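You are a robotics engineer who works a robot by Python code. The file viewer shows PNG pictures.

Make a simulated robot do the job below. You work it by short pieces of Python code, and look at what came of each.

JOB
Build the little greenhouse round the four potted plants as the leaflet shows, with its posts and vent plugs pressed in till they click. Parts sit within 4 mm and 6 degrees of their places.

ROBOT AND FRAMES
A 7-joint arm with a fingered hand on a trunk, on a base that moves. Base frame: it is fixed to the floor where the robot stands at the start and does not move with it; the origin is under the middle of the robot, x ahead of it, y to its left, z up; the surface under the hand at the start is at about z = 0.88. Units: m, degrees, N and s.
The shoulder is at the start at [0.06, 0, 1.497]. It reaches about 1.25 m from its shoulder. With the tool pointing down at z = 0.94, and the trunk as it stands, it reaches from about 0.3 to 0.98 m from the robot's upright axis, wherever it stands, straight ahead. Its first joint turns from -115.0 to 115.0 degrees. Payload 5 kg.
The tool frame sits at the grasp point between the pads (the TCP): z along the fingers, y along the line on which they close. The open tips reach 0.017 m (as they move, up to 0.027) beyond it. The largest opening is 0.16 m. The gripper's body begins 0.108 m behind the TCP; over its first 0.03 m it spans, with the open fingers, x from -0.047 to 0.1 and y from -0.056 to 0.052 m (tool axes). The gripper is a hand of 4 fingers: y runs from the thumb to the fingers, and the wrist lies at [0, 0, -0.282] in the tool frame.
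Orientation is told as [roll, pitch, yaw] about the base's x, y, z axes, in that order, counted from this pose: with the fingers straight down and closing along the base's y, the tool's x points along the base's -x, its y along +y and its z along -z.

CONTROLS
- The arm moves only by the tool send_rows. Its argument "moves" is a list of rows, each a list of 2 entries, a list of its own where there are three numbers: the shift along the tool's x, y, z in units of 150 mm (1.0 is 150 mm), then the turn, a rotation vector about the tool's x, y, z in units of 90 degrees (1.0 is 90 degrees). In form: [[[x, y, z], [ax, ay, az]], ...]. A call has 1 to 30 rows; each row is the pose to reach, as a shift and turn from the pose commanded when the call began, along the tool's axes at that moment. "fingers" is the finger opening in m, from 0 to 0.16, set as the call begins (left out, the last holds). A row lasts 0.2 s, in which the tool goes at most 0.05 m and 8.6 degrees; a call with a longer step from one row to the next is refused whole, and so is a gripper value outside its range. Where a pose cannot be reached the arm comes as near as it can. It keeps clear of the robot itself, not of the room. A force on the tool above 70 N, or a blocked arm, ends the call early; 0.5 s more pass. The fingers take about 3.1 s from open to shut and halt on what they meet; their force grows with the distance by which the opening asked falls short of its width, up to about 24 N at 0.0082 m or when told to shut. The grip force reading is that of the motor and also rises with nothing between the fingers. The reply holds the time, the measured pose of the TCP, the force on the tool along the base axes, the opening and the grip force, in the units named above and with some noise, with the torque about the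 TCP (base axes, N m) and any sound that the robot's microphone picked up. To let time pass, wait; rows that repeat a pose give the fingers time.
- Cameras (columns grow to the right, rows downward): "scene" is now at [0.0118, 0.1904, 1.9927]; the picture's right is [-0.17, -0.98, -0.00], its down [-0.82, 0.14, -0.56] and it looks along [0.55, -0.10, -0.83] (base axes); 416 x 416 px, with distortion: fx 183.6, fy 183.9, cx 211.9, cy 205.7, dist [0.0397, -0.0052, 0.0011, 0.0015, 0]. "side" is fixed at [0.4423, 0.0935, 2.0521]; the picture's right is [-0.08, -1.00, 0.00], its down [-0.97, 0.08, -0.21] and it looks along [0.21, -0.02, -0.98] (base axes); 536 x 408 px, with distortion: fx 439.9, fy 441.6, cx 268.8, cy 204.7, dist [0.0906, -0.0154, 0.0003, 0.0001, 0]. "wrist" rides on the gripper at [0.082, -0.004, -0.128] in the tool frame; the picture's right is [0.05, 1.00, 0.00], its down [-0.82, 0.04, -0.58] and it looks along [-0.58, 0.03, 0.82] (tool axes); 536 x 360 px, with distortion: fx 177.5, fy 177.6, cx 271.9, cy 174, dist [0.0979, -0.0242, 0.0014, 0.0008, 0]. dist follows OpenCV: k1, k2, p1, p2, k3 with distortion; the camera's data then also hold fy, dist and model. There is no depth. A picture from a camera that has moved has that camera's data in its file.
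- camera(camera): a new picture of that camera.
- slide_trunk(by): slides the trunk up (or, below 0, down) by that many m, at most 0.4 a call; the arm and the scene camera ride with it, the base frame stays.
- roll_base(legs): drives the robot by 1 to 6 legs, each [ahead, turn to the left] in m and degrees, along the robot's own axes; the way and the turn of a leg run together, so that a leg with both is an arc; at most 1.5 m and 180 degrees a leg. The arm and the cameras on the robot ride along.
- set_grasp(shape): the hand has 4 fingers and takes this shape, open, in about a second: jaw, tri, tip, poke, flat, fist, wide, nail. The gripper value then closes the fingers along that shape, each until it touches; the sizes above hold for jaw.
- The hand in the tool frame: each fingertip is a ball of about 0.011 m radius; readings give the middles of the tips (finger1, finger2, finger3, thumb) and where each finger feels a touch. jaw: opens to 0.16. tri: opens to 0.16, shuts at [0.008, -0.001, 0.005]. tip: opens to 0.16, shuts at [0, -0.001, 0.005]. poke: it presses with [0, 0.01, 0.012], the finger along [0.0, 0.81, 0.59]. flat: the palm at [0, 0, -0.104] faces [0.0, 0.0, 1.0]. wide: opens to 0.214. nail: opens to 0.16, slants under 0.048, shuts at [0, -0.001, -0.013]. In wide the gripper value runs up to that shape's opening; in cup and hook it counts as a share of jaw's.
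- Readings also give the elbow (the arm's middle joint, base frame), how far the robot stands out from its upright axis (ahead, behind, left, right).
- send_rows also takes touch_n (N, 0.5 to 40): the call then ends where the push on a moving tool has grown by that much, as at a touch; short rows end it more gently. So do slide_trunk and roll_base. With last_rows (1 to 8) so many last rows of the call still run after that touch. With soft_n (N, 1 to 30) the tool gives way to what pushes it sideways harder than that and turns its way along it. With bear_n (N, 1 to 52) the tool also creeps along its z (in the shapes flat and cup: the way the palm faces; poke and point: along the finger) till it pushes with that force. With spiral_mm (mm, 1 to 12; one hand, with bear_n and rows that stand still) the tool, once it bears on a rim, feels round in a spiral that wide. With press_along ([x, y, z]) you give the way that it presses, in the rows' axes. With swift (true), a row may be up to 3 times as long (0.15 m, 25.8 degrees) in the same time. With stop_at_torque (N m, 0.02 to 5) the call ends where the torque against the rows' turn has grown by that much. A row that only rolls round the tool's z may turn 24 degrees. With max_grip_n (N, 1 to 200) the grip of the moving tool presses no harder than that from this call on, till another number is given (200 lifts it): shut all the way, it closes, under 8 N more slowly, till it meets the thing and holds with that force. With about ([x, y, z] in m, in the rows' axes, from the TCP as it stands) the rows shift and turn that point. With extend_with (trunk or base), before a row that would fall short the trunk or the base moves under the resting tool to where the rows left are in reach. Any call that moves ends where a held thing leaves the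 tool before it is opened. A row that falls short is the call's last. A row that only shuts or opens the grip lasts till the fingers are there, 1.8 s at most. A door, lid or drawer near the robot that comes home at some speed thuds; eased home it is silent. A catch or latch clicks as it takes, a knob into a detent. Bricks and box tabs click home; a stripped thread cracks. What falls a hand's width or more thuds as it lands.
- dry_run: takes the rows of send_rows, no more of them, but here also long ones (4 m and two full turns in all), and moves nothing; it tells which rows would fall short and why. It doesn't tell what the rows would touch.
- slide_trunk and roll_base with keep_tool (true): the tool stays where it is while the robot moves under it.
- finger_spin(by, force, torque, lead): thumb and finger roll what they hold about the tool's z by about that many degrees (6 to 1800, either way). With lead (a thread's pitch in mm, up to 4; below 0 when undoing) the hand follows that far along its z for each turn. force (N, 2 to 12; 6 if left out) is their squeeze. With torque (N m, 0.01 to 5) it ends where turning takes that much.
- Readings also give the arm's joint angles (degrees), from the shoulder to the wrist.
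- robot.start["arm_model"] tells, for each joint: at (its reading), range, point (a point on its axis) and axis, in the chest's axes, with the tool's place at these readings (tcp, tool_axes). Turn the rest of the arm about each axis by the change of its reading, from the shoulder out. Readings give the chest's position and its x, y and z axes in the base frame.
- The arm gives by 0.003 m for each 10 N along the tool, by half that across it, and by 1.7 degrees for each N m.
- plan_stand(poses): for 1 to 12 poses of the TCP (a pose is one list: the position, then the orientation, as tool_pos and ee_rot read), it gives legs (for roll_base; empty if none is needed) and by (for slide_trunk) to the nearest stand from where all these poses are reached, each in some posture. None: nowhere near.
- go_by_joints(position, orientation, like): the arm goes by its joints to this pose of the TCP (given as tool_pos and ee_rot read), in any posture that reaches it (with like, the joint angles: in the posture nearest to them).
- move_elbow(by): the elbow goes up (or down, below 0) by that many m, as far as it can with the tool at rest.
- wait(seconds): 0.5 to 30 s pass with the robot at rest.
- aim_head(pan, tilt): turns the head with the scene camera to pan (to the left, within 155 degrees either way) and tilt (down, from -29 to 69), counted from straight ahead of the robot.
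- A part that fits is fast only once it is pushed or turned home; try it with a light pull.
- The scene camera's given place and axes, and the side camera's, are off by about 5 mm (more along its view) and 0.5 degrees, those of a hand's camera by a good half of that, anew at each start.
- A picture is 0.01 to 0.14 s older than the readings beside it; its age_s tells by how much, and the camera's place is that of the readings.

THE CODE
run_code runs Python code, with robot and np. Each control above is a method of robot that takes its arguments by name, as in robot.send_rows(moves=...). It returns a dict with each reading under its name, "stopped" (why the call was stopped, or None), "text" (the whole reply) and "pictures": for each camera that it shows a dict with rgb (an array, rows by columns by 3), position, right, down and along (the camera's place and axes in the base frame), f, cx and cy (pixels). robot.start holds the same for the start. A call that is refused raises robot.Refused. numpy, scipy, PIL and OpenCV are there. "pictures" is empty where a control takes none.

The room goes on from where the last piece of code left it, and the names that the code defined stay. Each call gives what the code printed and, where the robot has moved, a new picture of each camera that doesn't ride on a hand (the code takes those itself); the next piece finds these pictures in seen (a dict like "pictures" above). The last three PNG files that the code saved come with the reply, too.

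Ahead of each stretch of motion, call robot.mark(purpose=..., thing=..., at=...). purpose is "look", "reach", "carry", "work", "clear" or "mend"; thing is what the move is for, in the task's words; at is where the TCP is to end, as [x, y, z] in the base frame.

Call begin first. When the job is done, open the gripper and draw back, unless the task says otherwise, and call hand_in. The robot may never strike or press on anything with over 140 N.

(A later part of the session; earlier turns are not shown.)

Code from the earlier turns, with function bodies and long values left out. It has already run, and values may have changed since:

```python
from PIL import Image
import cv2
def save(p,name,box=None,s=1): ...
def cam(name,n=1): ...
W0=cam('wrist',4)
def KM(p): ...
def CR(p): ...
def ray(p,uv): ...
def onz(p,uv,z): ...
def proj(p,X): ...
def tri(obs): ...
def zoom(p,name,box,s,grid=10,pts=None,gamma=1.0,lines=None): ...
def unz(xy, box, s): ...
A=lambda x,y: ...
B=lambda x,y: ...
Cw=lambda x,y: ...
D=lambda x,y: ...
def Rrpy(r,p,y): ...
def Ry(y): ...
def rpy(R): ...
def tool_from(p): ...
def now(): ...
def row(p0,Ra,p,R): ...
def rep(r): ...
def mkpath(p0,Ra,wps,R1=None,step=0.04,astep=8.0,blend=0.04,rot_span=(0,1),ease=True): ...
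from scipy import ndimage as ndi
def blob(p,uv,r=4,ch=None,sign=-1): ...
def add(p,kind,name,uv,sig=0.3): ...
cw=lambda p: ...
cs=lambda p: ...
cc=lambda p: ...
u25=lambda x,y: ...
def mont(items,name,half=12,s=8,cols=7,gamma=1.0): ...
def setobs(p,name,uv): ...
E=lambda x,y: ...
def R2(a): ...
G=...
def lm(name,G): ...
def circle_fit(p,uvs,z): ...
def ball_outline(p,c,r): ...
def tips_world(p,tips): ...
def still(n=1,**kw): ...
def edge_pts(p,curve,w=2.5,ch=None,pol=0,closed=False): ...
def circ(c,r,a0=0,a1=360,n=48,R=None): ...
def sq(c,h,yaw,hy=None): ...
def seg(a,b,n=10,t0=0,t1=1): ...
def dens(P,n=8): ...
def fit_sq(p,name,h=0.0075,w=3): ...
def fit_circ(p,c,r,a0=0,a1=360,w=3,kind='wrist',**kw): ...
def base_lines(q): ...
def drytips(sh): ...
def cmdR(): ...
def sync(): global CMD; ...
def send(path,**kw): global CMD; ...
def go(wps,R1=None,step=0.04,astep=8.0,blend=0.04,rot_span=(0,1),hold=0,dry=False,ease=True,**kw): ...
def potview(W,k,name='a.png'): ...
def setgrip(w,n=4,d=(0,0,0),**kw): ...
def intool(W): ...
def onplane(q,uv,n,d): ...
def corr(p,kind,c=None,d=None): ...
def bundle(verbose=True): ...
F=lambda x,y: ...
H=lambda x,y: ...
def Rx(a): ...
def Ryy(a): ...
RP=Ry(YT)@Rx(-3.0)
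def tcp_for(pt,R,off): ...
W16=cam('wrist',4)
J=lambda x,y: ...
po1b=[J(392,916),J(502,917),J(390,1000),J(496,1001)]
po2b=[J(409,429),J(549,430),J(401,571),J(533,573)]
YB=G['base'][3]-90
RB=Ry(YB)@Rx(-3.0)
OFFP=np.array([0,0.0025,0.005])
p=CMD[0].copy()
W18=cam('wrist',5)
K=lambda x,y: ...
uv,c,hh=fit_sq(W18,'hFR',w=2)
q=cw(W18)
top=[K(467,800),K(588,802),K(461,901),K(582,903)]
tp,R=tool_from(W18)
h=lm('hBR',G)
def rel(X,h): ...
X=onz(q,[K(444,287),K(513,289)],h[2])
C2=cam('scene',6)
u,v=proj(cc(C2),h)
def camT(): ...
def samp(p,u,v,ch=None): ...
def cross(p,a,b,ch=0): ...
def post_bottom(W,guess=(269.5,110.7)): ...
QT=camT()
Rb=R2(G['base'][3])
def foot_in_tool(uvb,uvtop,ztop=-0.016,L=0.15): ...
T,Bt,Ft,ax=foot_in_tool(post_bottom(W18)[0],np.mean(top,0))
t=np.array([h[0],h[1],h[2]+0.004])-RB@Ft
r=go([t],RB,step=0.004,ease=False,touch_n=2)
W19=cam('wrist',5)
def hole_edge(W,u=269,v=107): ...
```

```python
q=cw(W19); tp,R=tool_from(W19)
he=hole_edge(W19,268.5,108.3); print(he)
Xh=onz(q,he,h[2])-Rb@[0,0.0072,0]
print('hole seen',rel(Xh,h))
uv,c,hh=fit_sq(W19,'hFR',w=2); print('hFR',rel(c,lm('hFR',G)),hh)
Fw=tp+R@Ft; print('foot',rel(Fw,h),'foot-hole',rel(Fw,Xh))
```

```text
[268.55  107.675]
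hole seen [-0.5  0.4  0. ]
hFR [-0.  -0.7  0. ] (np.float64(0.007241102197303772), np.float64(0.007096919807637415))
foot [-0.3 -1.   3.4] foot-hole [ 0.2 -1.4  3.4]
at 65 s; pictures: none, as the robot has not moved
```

```python
robot.mark(purpose='work',thing='post',at=[CMD[0][0],CMD[0][1],1.037])
p=CMD[0]+Rb@[0,0.0007,0]
r=go([p+[0,0,-0.002],p+[0,0,-0.022]],RB,step=0.002,blend=0.001,ease=False,touch_n=4)
print(r['text'])
W20=cam('wrist',4)
zoom(W20,'a.png',(230,90,320,200),9,gamma=0.8)
```

```text
stopped: stopped in row 12: the force on the tool changed by as much as was asked; the commanded pose now lies on the row's line, as far along as the tool got | t=68.2 tool_pos=[0.701, -0.0921, 1.0361] ee_rot=[3.1, 0.2, -101.8] ft_force=[-0.5, -1.0, 1.0] moment=[-0.02, -0.02, 0.0] grip_width=0.0119 grasp_force=6.7
    touch : [None, [0.0001, 0.0115, 0.0059], None, [-0.0003, -0.0084, 0.0043]]
    joints allow a turn about the tool's z of : [240.0, -240.0]
    heard : snap
    stopped in row 12 : the force on the tool changed by as much as was asked; the commanded pose now lies on the row's line, as far along as the tool got
   sync cmd [ 0.6999 -0.0927  1.0373] [   3.01    0.   -101.82]  meas-cmd mm [ 1.3 -0.6 -0.5] [ 0.14  0.21 -0.01]
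   at [ 0.7012 -0.0933  1.0368] [   3.15    0.21 -101.83] err mm [ 1.3 -0.6 -0.5] joints [5.2, 52.6, -5.4, 118.8, 37.2, 7.1, -33.3]
t: 68.2
tool_pos: [0.701, -0.0921, 1.0361]
ee_rot: [3.1, 0.2, -101.8]
ft_force: [-0.5, -1.0, 1.0]
moment: [-0.02, -0.02, 0.0]
grip_width: 0.0119
grasp_force: 6.7
shape: jaw
fingertips: [[0.031, 0.0123, 0.0054], [0.0003, 0.0189, 0.0069], [-0.0303, 0.0127, 0.0054], [0.0001, -0.019, 0.0038]]
touch: [-, [0.0001, 0.0115, 0.0059], -, [-0.0003, -0.0084, 0.0043]]
joint angles: [5.2, 52.6, -5.4, 118.8, 37.2, 7.1, -33.3]
elbow: [0.5816, -0.0423, 1.7672]
joints allow a turn about the tool's z of: [240.0, -240.0]
trunk travel left (down, up): [-0.852, 0.138]
robot x, y, heading: [0.0982, 0.0, 0.1]
stands out: [0.673, 0.31, 0.35, 0.35]
chest position: [0.0983, -0.0, 1.4976]
chest axes: [[1.0, 0.0016, -0.0001], [-0.0016, 1.0, 0.0001], [0.0001, -0.0001, 1.0]]
head pan, tilt: [-9.9, 56.3]
heard: snap
stopped in row 12: the force on the tool changed by as much as was asked; the commanded pose now lies on the row's line, as far along as the tool got
at 68 s; pictures: scene, side, a.png
```

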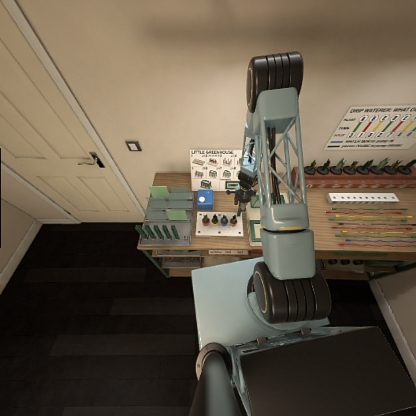

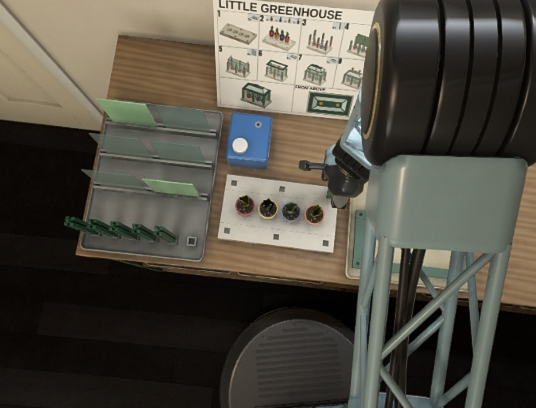

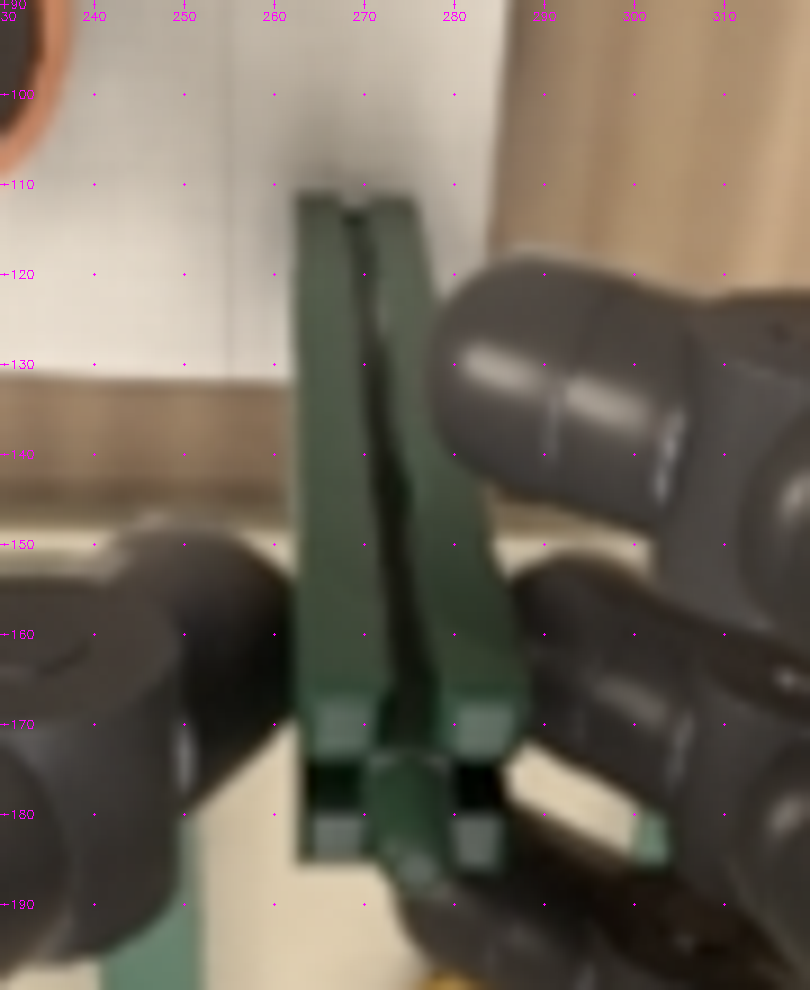

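```python
p=CMD[0].copy()
r=go([p+[0,0,0.003]],CMD[1],step=0.001,ease=False,touch_n=2.5,hold=2)
W21=cam('wrist',3)
print(post_bottom(W20),post_bottom(W21))
zoom(W21,'a.png',(230,90,320,200),9,gamma=0.8)
```

```text
stopped: stopped in row 2: the force on the tool changed by as much as was asked; the commanded pose now lies on the row's line, as far along as the tool got | t=69.1 tool_pos=[0.7012, -0.0919, 1.0363] ee_rot=[3.1, 0.2, -101.8] ft_force=[-0.1, -1.7, 0.5] moment=[-0.01, 0.04, 0.0] grip_width=0.0117 grasp_force=6.4
    touch : [None, [-0.0001, 0.0114, 0.0068], None, [0.0002, -0.0086, 0.0047]]
    joints allow a turn about the tool's z of : [240.0, -240.0]
    stopped in row 2 : the force on the tool changed by as much as was asked; the commanded pose now lies on the row's line, as far along as the tool got
   sync cmd [ 0.7    -0.0927  1.0378] [   3.      0.   -101.82]  meas-cmd mm [ 1.4 -0.4 -0.9] [ 0.14  0.2  -0.  ]
   at [ 0.7014 -0.0931  1.0369] [   3.14    0.2  -101.82] err mm [ 1.4 -0.4 -0.9] joints [5.1, 52.6, -5.4, 118.8, 37.1, 7.1, -33.2]
(array([268.9   , 110.9708]), np.float64(14.350000000000023), (np.float64(110.7625), np.float64(111.17916666666666))) (array([268.775 , 110.9917]), np.float64(14.25), (np.float64(110.80416666666666), np.float64(111.17916666666666)))
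at 69 s; pictures: scene, side, a.png
```

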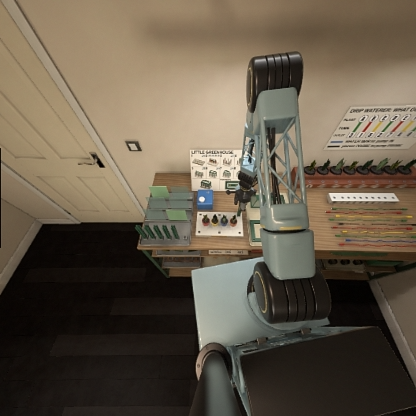

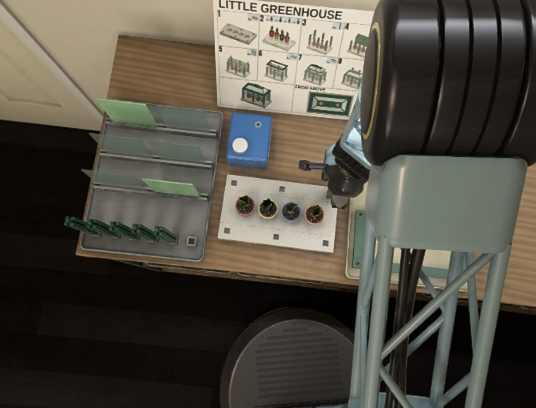

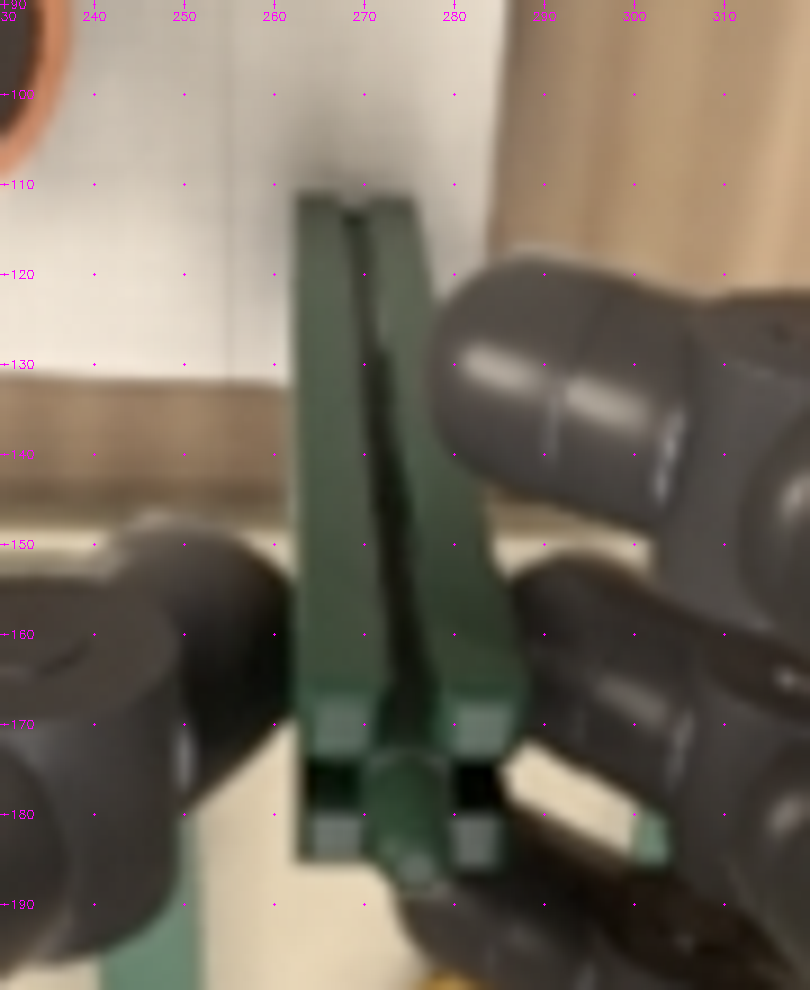

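```python
OFFP=np.array([0,0.0012,0.005])
def leave_and_reach(top,thing='post',zc=1.095):
    p=CMD[0].copy()
    robot.mark(purpose='clear',thing=thing,at=[p[0],p[1],zc])
    setgrip(0.042,2,(0,0,0.0005))
    t=tcp_for((top[0],top[1],1.030),RP,OFFP)
    robot.mark(purpose='reach',thing='post',at=list(t))
    return go([(p[0],p[1],zc),(t[0],t[1],zc),t+[0,0,0.012],t],RP,blend=[0.03,0.04,0.002],step=0.045,hold=1)
def post_top_view(W,guess,name='a.png'):
    q=cw(W); nb=np.array([*guess,1.051])+R2(-10.9)@[0,0.05,0]
    zoom(W,name,(225,80,325,200),9,gamma=0.7,grid=10,lines=[proj(q,dens(sq((*guess,1.051),0.01,-10.9))),proj(q,dens(sq(nb,0.01,-10.9)))])
PT=[None,(0.6184,0.3310)]
r=leave_and_reach(PT[1])
W22=cam('wrist',4); post_top_view(W22,PT[1])
```

```text
stopped: None | t=71.1 tool_pos=[0.7011, -0.0915, 1.0381] ee_rot=[3.2, 0.3, -101.7] ft_force=[0.6, -0.9, 0.3] moment=[0.03, 0.01, -0.04] grip_width=0.0404 grasp_force=0.2
    joints allow a turn about the tool's z of : [240.0, -240.0]
   at [ 0.7003 -0.0919  1.0358] [   3.13    0.24 -101.87] err mm [ 0.3  0.8 -2.5] joints [5.2, 52.4, -5.3, 119.0, 37.1, 7.0, -33.2]
   tips [[0.0301, 0.0318, 0.0059], [0.0003, 0.0326, 0.0062], [-0.0307, 0.0317, 0.0072], [-0.0001, -0.0339, 0.0059]]
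stopped: None | t=74.5 tool_pos=[0.6172, 0.3314, 1.0346] ee_rot=[3.0, 0.0, -100.9] ft_force=[-1.3, 0.3, -0.2] moment=[0.01, 0.02, -0.02] grip_width=0.0404 grasp_force=0.0
    joints allow a turn about the tool's z of : [190.0, -280.0]
   at [0.6165 0.3318 1.0351] [   2.98    0.09 -100.97] err mm [-0.4  0.6  0.2] joints [-49.5, 54.6, -14.8, 115.8, 48.6, 12.9, 4.4]
at 75 s; pictures: scene, side, a.png
```

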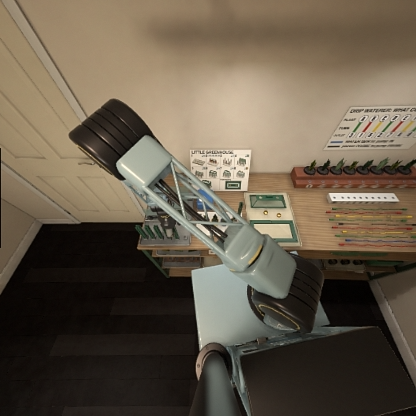

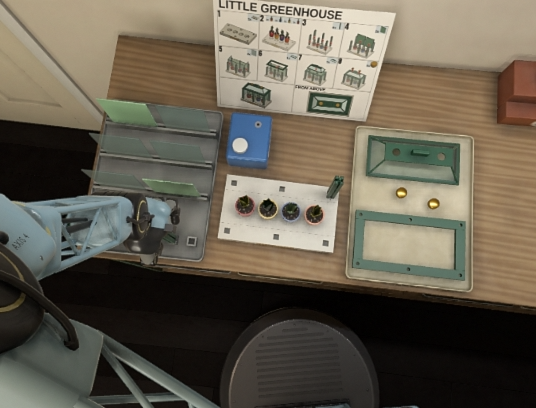

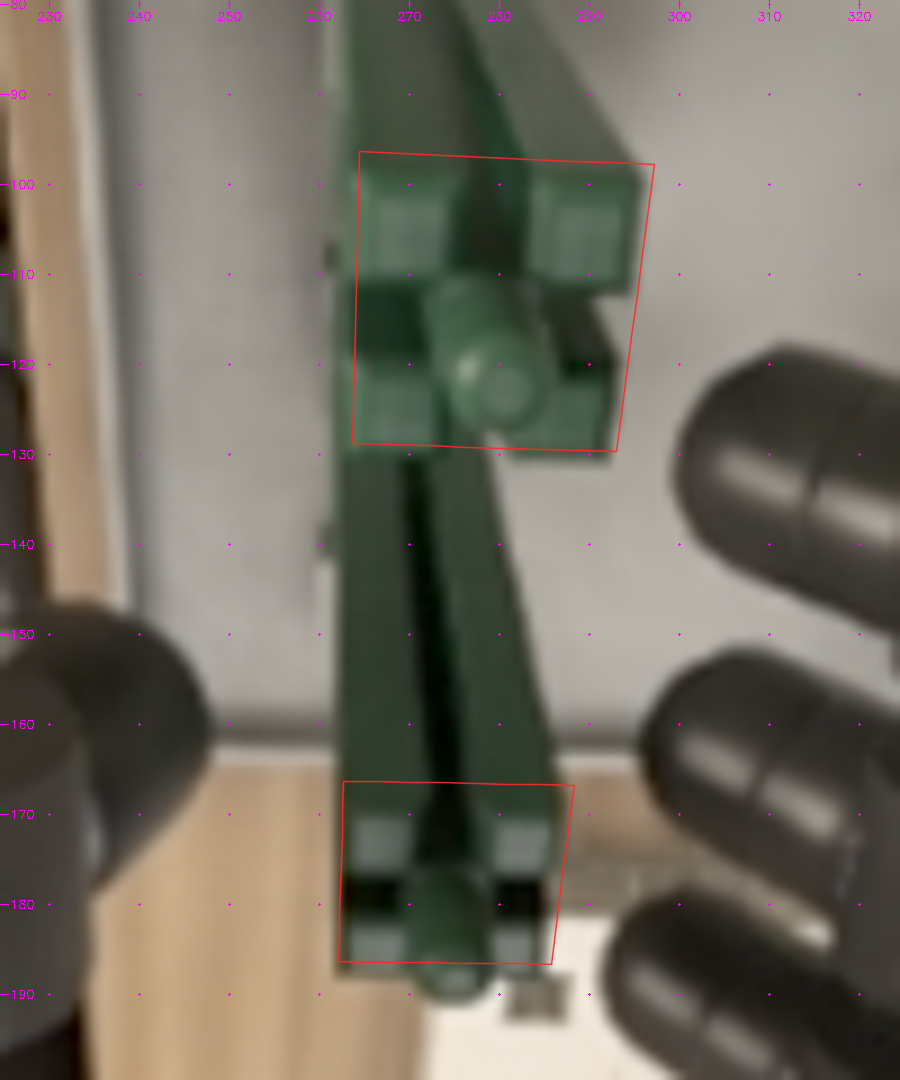

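```python
def match(Wref,uvref,W,half=(13,12),search=7,up=4):
    def patch(p,c,hx,hy):
        xs=c[0]+np.arange(-hx*up,hx*up+1)/up; ys=c[1]+np.arange(-hy*up,hy*up+1)/up
        X,Y=np.meshgrid(xs,ys); g=np.log(p['rgb'].astype(float)[...,1]+10)
        return ndi.map_coordinates(g,[Y,X],order=3).astype(np.float32)
    t=patch(Wref,uvref,*half); im=patch(W,uvref,half[0]+search,half[1]+search)
    m=cv2.matchTemplate(im,t,cv2.TM_CCOEFF_NORMED); j,i=np.unravel_index(m.argmax(),m.shape)
    return np.array(uvref)+np.array([i,j])/up-search,m.max()
ZT=1.0525
def post_offsets(W):
    uv,s=match(W16,np.mean(po1b,0),W,(11,9)); uv2,s2=match(W16,np.mean(po2b,0),W,(15,15))
    tp=CMD[0]; R=CMD[1]
    d=ray(QT,[uv,uv2])@R.T; o=tp+R@QT['position']; X=o+d*((ZT-o[2])/d[:,2])[:,None]
    print('top px',uv,s,'next',uv2,s2,'world',X[0],X[1])
    return X
X=post_offsets(W22)
def grip_post(X):
    t=tcp_for((X[0],X[1],1.030),RP,OFFP); d=t-CMD[0]; print('corr mm',d*1e3)
    assert np.linalg.norm(d)<0.005
    p=CMD[0].copy()
    r=send([(p+d*f,RP) for f in (0.6,1,1.01,1.0)],fingers=0.010); print(r['fingertips'])
    assert r.get('touch') and r['touch'][1] and r['touch'][3]
    return r
PT.append(X[1][:2])
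grip_post(X[0])
Ft0=Ft.copy()
def carry_post(hn,zlift,via=None):
    h=lm(hn,G); t=np.array([h[0],h[1],h[2]+0.005])-RB@Ft0
    robot.mark(purpose='carry',thing='post',at=[t[0],t[1],1.037])
    p=CMD[0].copy()
    path=mkpath(p,CMD[1],[(p[0],p[1],zlift)]+(via or [])+[(t[0],t[1],zlift),t+[0,0,0.012]],RB,0.04,8,[min(0.08,zlift-1.065)]+[0.05]*len(via or [])+[min(0.05,zlift-1.075)],(0.2,0.8))
    path+=[(t+[0,0,dz],RB) for dz in (0.007,0.003,0.001,0)]
    r=send(path); W=cam('wrist',5); return W
W23=carry_post('hBM',1.18)
print(post_bottom(W23)); zoom(W23,'a.png',(255,98,290,128),30,gamma=1.2,grid=5); zoom(W23,'b.png',(130,0,340,200),5,gamma=0.8)
```

```text
top px [274.6429 178.75  ] 0.9725596 next [278.6429 114.8571] 0.9688341 world [0.6186 0.3299 1.0525] [0.6275 0.3798 1.0525]
corr mm [ 0.1671 -1.1019  0.    ]
stopped: None | t=76.5 tool_pos=[0.6173, 0.3291, 1.0354] ee_rot=[3.1, 0.0, -100.9] ft_force=[0.0, 1.2, -0.3] moment=[-0.03, -0.03, -0.02] grip_width=0.0111 grasp_force=6.7
    mean force : [0.5, 0.31, -0.01]
    touch : [None, [0.0002, 0.0125, 0.006], None, [0.0001, -0.0071, 0.0049]]
    joints allow a turn about the tool's z of : [190.0, -280.0]
   at [0.6168 0.3307 1.0334] [   3.11    0.08 -101.05] err mm [-0.3  0.5 -1.6] joints [-49.1, 54.6, -14.4, 116.0, 48.6, 12.4, 4.1]
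[[0.03, 0.0128, 0.0046], [0.0004, 0.0213, 0.0067], [-0.0296, 0.011, 0.005], [-0.0002, -0.0169, 0.0037]]
stopped: None | t=80.8 tool_pos=[0.7277, 0.036, 1.0582] ee_rot=[2.8, 0.0, -101.7] ft_force=[-0.7, -0.9, -0.8] moment=[0.0, 0.01, 0.0] grip_width=0.0122 grasp_force=6.7
    touch : [None, [-0.0001, 0.0115, 0.0061], None, [-0.0006, -0.0084, 0.0053]]
    joints allow a turn about the tool's z of : [220.0, -250.0]
   at [0.7266 0.0352 1.0561] [   2.87   -0.16 -101.92] err mm [-0.1  0.6 -2.7] joints [-15.4, 51.9, -13.6, 116.6, 45.8, 13.5, -25.7]
(array([268.925, 110.325]), np.float64(14.150000000000034), (np.float64(109.97083333333333), np.float64(110.67916666666666)))
at 81 s; pictures: scene, side, a.png, b.png
```

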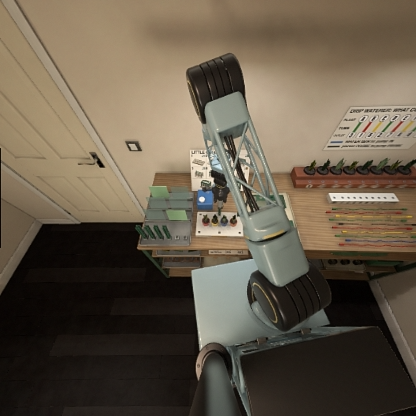

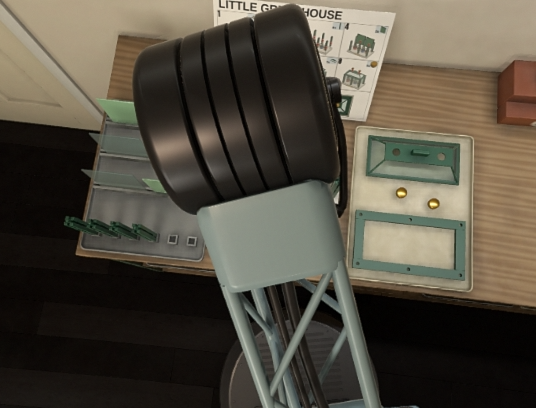

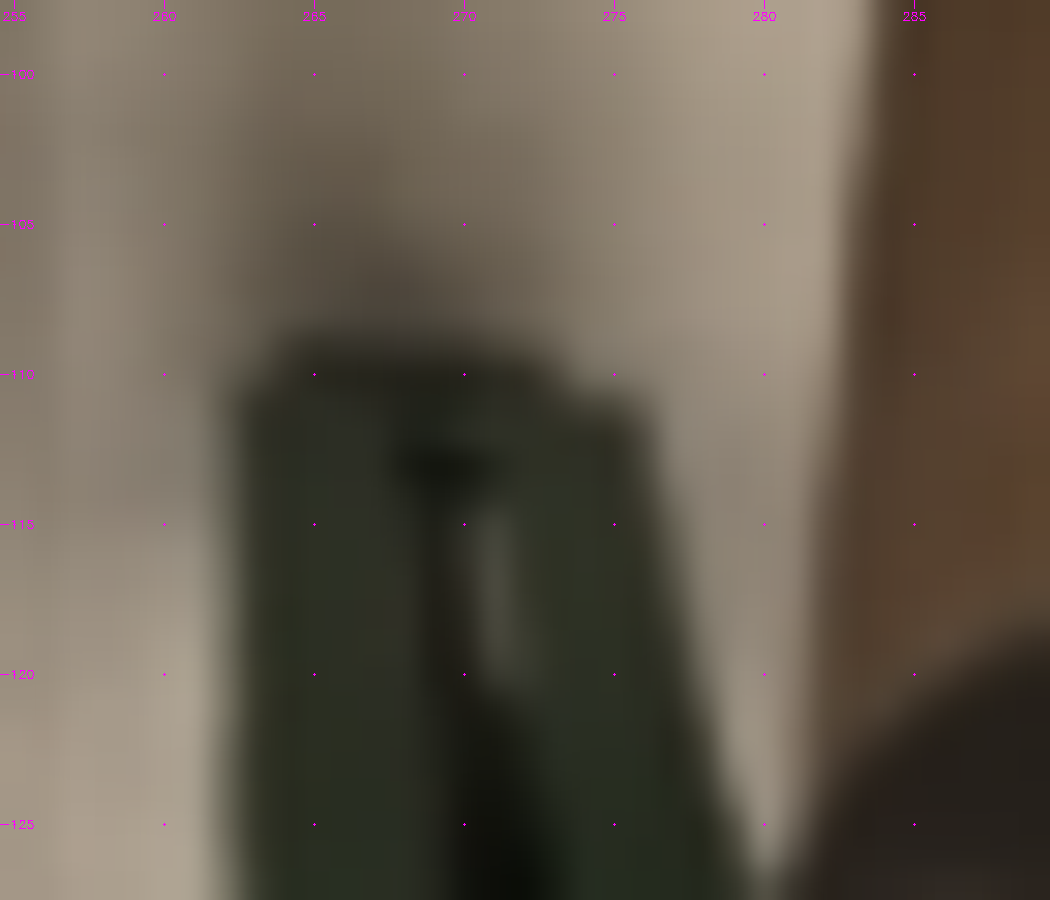

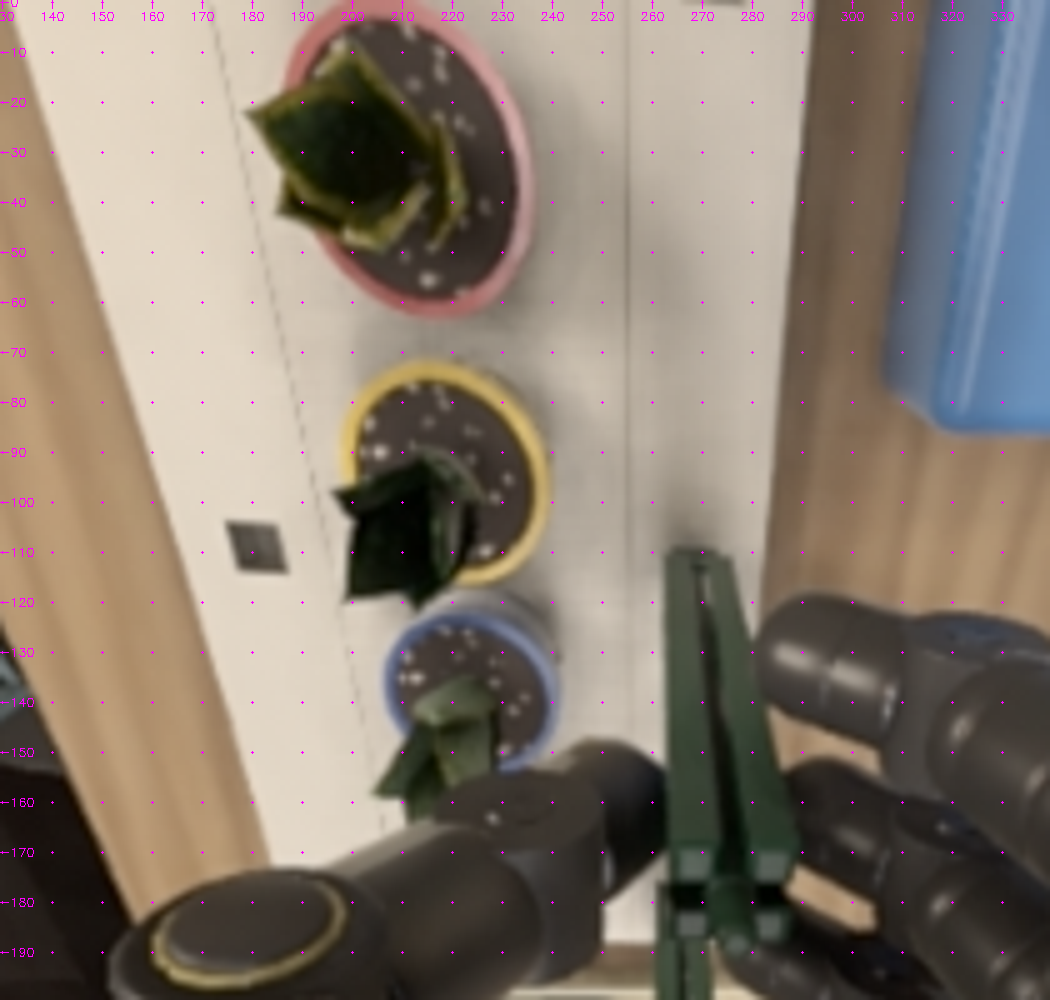

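```python
def post_err(W,hn,other=None):
    h=lm(hn,G); q=cw(W); tp,R=tool_from(W)
    uvb=post_bottom(W)[0]; uvt,s=match(W18,np.mean(top,0),W,(11,8),5)
    T,Bt,F_,ax=foot_in_tool(uvb,uvt); Fw=tp+R@F_
    es=[]
    try:
        he=hole_edge(W,uvb[0]-0.5,uvb[1]-1.8); Xh=onz(q,he,h[2])-Rb@[0,0.0077,0]; es.append(rel(Fw,Xh)); print('hole edge',he)
    except Exception as e: print(e)
    if other:
        uv,c,hh=fit_sq(W,other,w=2); es.append(rel(Fw,h+c-lm(other,G))); print(other,rel(c,lm(other,G)),np.round(hh,4))
    print('bottom',uvb,'top',uvt,round(s,2),'axis',(R@ax)@Rb,'foot-hole',es,'by model',rel(Fw,h))
    return es
def insert_post(corr_mm,zend=1.0345):
    robot.mark(purpose='work',thing='post',at=[CMD[0][0],CMD[0][1],1.037])
    p=CMD[0]+Rb@[corr_mm[0]*1e-3,corr_mm[1]*1e-3,0]
    r=go([p+[0,0,-0.002],(p[0],p[1],zend)],RB,step=0.003,blend=0.001,ease=False,touch_n=7)
    return r
def pull(d=0.002):
    p=CMD[0].copy(); r=send([(p+[0,0,d],CMD[1])]*3); return r
es=post_err(W23,'hBM','hFM'); e=np.mean(es,0)
assert np.abs(e[:2]).max()<3
r=insert_post(-e[:2])
if 'snap' in str(r.get('heard')): pull()
W24=cam('wrist',3); print(post_bottom(W24)); zoom(W24,'a.png',(230,90,320,200),8,gamma=0.8)
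```

```text
hole edge [268.175 108.525]
hFM [-0.7 -0.1  0. ] [0.0071 0.0072]
bottom [268.925 110.325] top [276.375 178.25 ] 0.96 axis [-0.0096  0.0052 -0.9999] foot-hole [array([0.3, 0.6, 2.3]), array([-0.4,  0.7,  2.3])] by model [-1.1  0.6  2.3]
stopped: None | t=83.2 tool_pos=[0.7275, 0.0337, 1.0339] ee_rot=[2.8, 0.0, -101.7] ft_force=[-1.4, -0.4, 5.8] moment=[0.02, 0.03, 0.02] grip_width=0.0119 grasp_force=5.1
    touch : [None, [0.0, 0.0125, 0.0058], None, [-0.0004, -0.0078, 0.0045]]
    joints allow a turn about the tool's z of : [220.0, -250.0]
    heard : snap
   at [0.728  0.0346 1.0348] [   2.96   -0.06 -101.91] err mm [1.3 0.6 0.3] joints [-13.6, 54.2, -11.4, 115.6, 46.2, 11.5, -26.4]
stopped: None | t=83.9 tool_pos=[0.7265, 0.0334, 1.0363] ee_rot=[2.8, 0.0, -101.7] ft_force=[0.1, 0.7, 0.4] moment=[0.01, 0.0, 0.03] grip_width=0.0118 grasp_force=5.4
    mean force : [-0.75, 0.7, 0.69]
    touch : [None, [-0.0006, 0.0121, 0.0058], None, [0.0003, -0.0076, 0.0048]]
    joints allow a turn about the tool's z of : [220.0, -250.0]
   at [0.7271 0.0346 1.0356] [   2.88   -0.04 -101.9 ] err mm [ 0.4  0.6 -0.9] joints [-13.5, 54.1, -11.4, 115.7, 46.1, 11.4, -26.5]
(array([268.975 , 110.6167]), np.float64(14.25), (np.float64(110.40833333333335), np.float64(110.825)))
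at 84 s; pictures: scene, side, a.png
```

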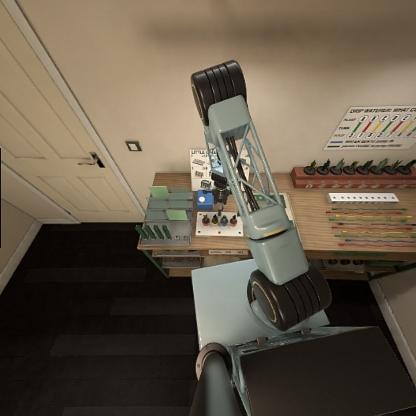

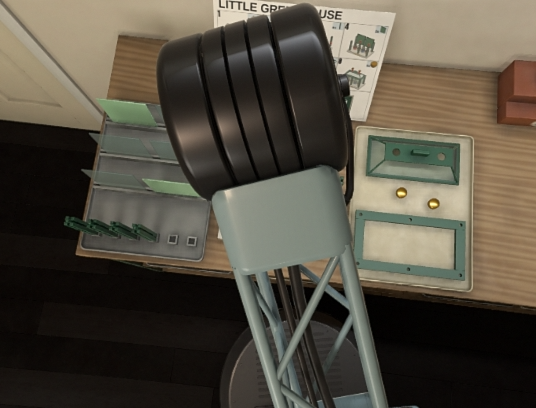

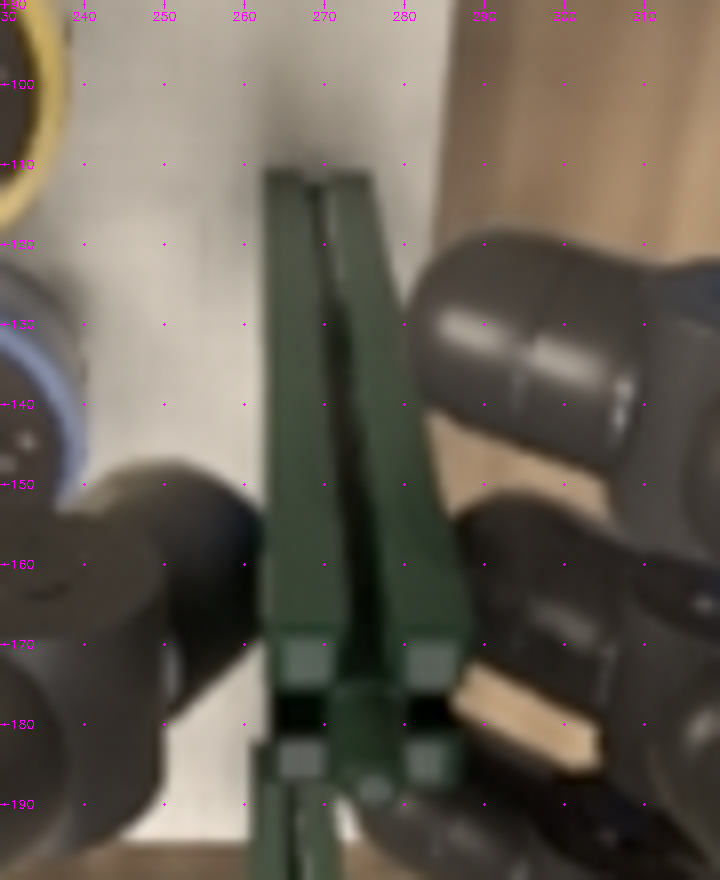

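```python
r=pull(0.0015)
assert r['mean force'][2]<-1.2
r=leave_and_reach(PT[2])
W=cam('wrist',4); post_top_view(W,PT[2],'a.png')
X=post_offsets(W); PT.append(X[1][:2])
grip_post(X[0])
W25=carry_post('hBL',1.18)
es=post_err(W25,'hBL','hFL')
zoom(W25,'b.png',(255,98,290,128),25,gamma=1.2,grid=5); zoom(W25,'c.png',(130,0,340,200),5,gamma=0.8)
```

```text
stopped: None | t=84.6 tool_pos=[0.7278, 0.0345, 1.0366] ee_rot=[2.8, 0.0, -101.7] ft_force=[0.4, 0.4, -3.0] moment=[0.01, 0.03, 0.01] grip_width=0.0116 grasp_force=4.2
    mean force : [0.36, 0.74, -2.69]
    touch : [None, [-0.0007, 0.0113, 0.0059], None, [-0.0001, -0.0077, 0.0054]]
    joints allow a turn about the tool's z of : [220.0, -250.0]
   at [0.7276 0.034  1.0358] [   2.95   -0.11 -101.98] err mm [ 0.9  0.  -2.2] joints [-13.6, 54.0, -11.5, 115.8, 46.1, 11.5, -26.4]
stopped: None | t=86.7 tool_pos=[0.727, 0.0336, 1.0381] ee_rot=[2.8, 0.0, -101.7] ft_force=[0.1, 0.0, 0.7] moment=[-0.01, -0.02, 0.01] grip_width=0.041 grasp_force=0.0
    joints allow a turn about the tool's z of : [220.0, -250.0]
   at [0.7273 0.0338 1.0373] [   2.92   -0.15 -101.85] err mm [ 0.7 -0.2 -1.2] joints [-13.6, 53.8, -11.6, 115.9, 46.0, 11.6, -26.4]
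   tips [[0.0303, 0.0315, 0.0058], [-0.0003, 0.0323, 0.0081], [-0.0304, 0.0316, 0.0057], [-0.0002, -0.0338, 0.005]]
stopped: None | t=89.6 tool_pos=[0.6254, 0.3797, 1.0357] ee_rot=[2.9, -0.1, -101.1] ft_force=[0.5, 0.0, 0.1] moment=[0.02, 0.02, 0.02] grip_width=0.041 grasp_force=0.0
    joints allow a turn about the tool's z of : [180.0, -280.0]
   at [0.6237 0.3791 1.0348] [   2.99   -0.06 -101.07] err mm [-2.4 -0.9 -0.2] joints [-57.0, 57.2, -20.5, 110.5, 50.6, 19.0, 8.0]
top px [276.3929 177.    ] 0.9797438 next [281.1429 111.6071] 0.9574562 world [0.6292 0.3801 1.0525] [0.6383 0.4302 1.0525]
corr mm [1.771  0.3904 0.    ]
stopped: None | t=90.8 tool_pos=[0.6279, 0.3803, 1.0345] ee_rot=[3.2, 0.0, -101.0] ft_force=[0.2, -1.7, -0.8] moment=[-0.04, -0.07, 0.0] grip_width=0.0144 grasp_force=18.9
    mean force : [0.04, 0.06, 0.39]
    touch : [None, [0.0003, 0.0141, 0.0058], None, [0.0006, -0.0052, 0.0024]]
    joints allow a turn about the tool's z of : [180.0, -280.0]
   at [0.6282 0.3797 1.0343] [   3.22    0.01 -100.99] err mm [ 0.4 -0.8 -0.6] joints [-57.0, 57.4, -20.7, 110.2, 50.6, 19.1, 8.2]
[[0.0299, 0.0104, 0.0025], [0.0003, 0.0225, 0.0074], [-0.0301, 0.0102, 0.0028], [0.0008, -0.0156, 0.0023]]
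stopped: None | t=94.8 tool_pos=[0.7542, 0.1618, 1.0573] ee_rot=[3.1, 0.0, -102.1] ft_force=[-0.9, 0.1, -0.4] moment=[-0.01, 0.0, -0.03] grip_width=0.0114 grasp_force=6.9
    touch : [None, [-0.0007, 0.0117, 0.0069], None, [-0.0002, -0.0078, 0.0047]]
    joints allow a turn about the tool's z of : [200.0, -260.0]
   at [0.7563 0.1612 1.0588] [   3.06   -0.01 -102.05] err mm [ 2.9 -0.7  0. ] joints [-32.8, 55.2, -21.2, 109.7, 48.4, 21.1, -13.3]
hole edge [267.325  108.0042]
hFL [1.2 0.1 0. ] [0.0071 0.0071]
bottom [268.95   110.0958] top [275.625 178.5  ] 0.91 axis [-0.0021  0.012  -0.9999] foot-hole [array([1.5, 1. , 5. ]), array([1.5, 0.6, 5. ])] by model [2.8 0.7 5. ]
at 95 s; pictures: scene, side, a.png, b.png, c.png
```

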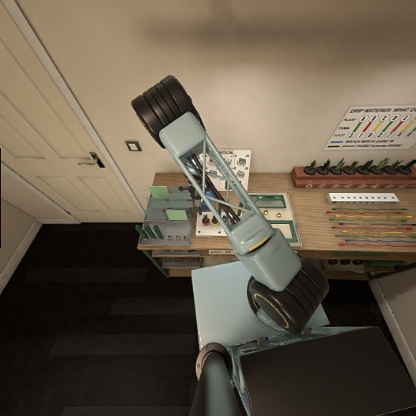

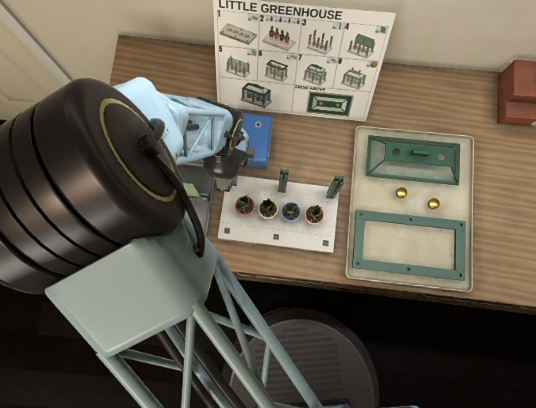

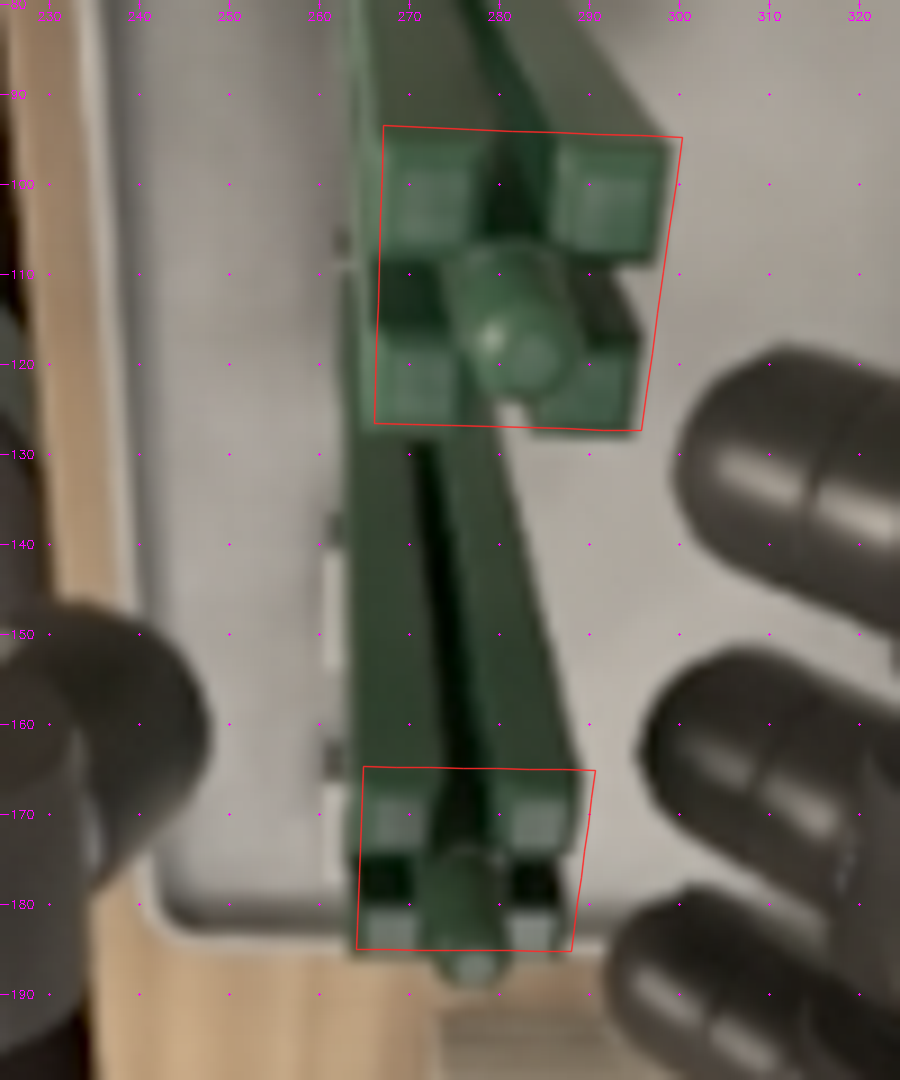

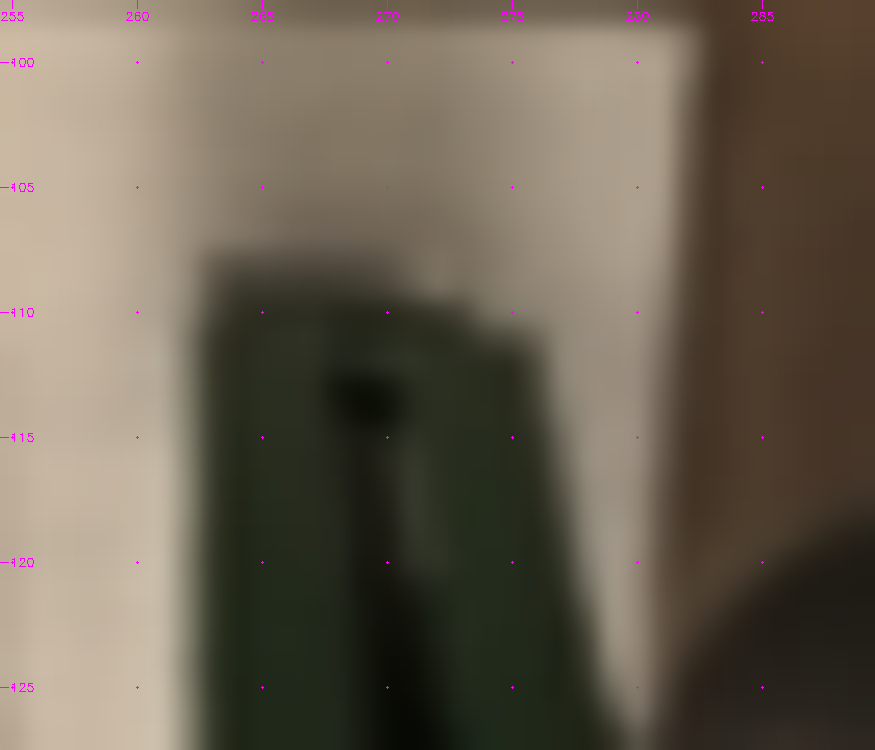

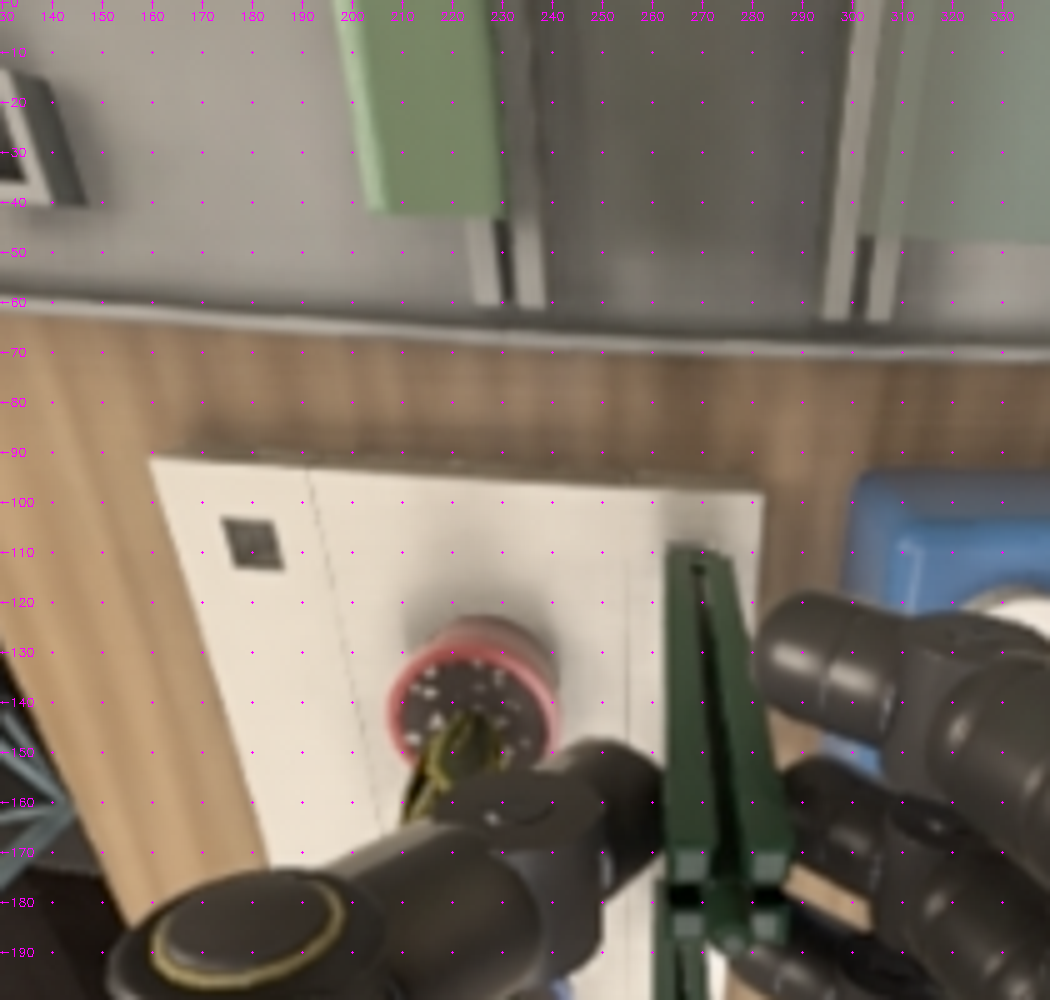

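```python
r=insert_post((-1.4,-0.7))
if 'snap' in str(r.get('heard')): r=pull(0.0033)
W=cam('wrist',3); print(post_bottom(W)); zoom(W,'a.png',(230,90,320,200),8,gamma=0.8)
```

```text
stopped: stopped in row 5: the force on the tool changed by as much as was asked; the commanded pose now lies on the row's line, as far along as the tool got | t=96.3 tool_pos=[0.7517, 0.1615, 1.0532] ee_rot=[3.1, 0.0, -102.1] ft_force=[0.2, 0.1, -0.1] moment=[-0.02, 0.02, 0.02] grip_width=0.0113 grasp_force=5.2
    touch : [None, [-0.0002, 0.0108, 0.0073], None, [0.0002, -0.0084, 0.0058]]
    joints allow a turn about the tool's z of : [200.0, -260.0]
    stopped in row 5 : the force on the tool changed by as much as was asked; the commanded pose now lies on the row's line, as far along as the tool got
   sync cmd [0.7523 0.1613 1.0532] [   3.     -0.   -101.82]  meas-cmd mm [ 0.1  1.5 -1. ] [ 0.05  0.07 -0.1 ]
   at [0.7524 0.1629 1.0522] [   3.05    0.06 -101.92] err mm [ 0.1  1.5 -1. ] joints [-32.3, 55.6, -20.3, 109.8, 48.7, 20.2, -13.7]
(array([269.3   , 111.4917]), np.float64(14.199999999999989), (np.float64(111.24166666666667), np.float64(111.74166666666667)))
at 96 s; pictures: scene, side, a.png
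```

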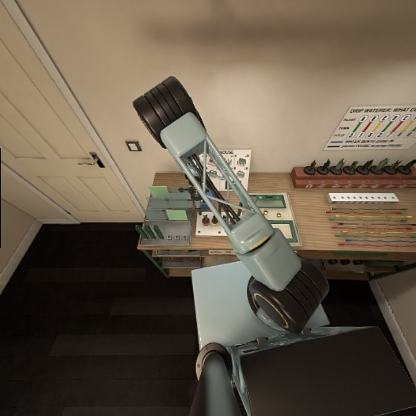

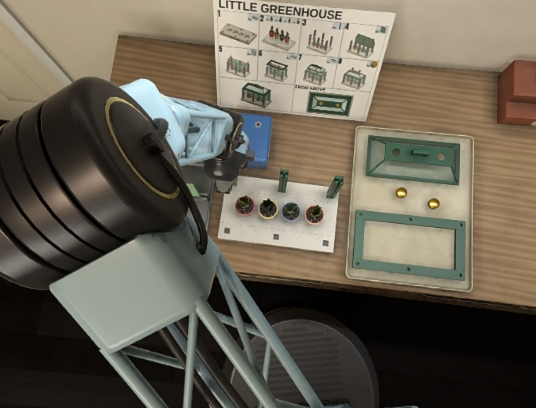

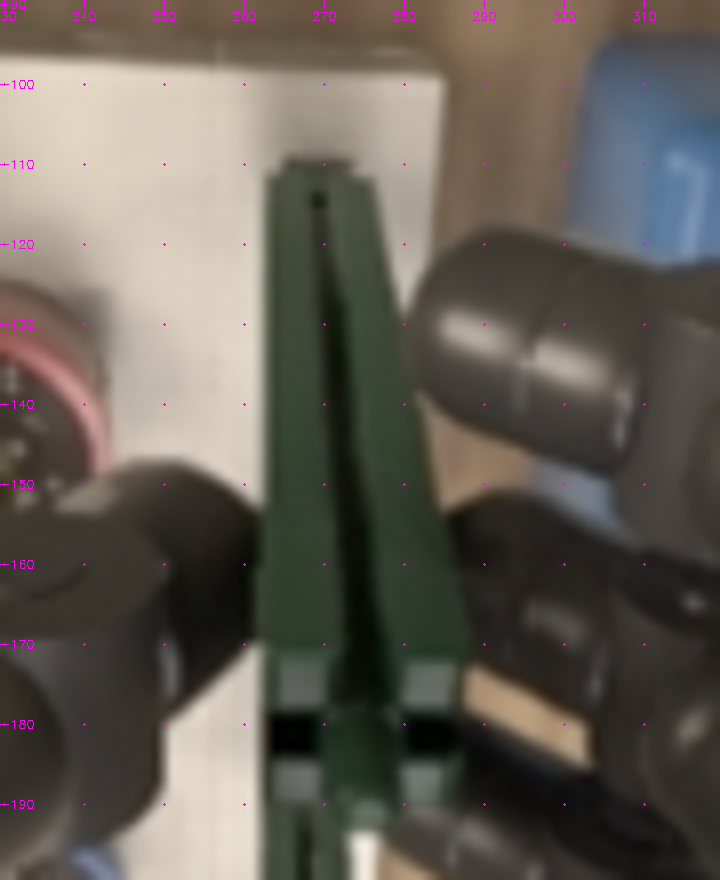

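```python
W26=cam('wrist',6)
es=post_err(W26,'hBL','hFL')
ims=[zoom(w,None,(257,100,283,122),22,gamma=0.9,grid=5) for w in (W19,W23,W25,W26)]
Image.fromarray(np.vstack([np.hstack(ims[:2]),np.hstack(ims[2:])])).save('a.png')
ims=[zoom(w,None,(257,160,293,200),16,gamma=0.7,grid=5) for w in (W19,W23,W25,W26)]
Image.fromarray(np.vstack([np.hstack(ims[:2]),np.hstack(ims[2:])])).save('b.png')
S3=cam('side',5); zoom(S3,'c.png',(205,140,265,210),16)
```

```text
hole edge [269.     109.1708]
hFL [0.6 1.2 0. ] [0.0071 0.0071]
bottom [269.3    111.4708] top [275.375 180.75 ] 0.91 axis [ 0.002   0.016  -0.9999] foot-hole [array([-0.1, -1.1, -1.5]), array([-1.4, -1.4, -1.5])] by model [-0.7 -0.2 -1.5]
at 96 s; pictures: a.png, b.png, c.png
```

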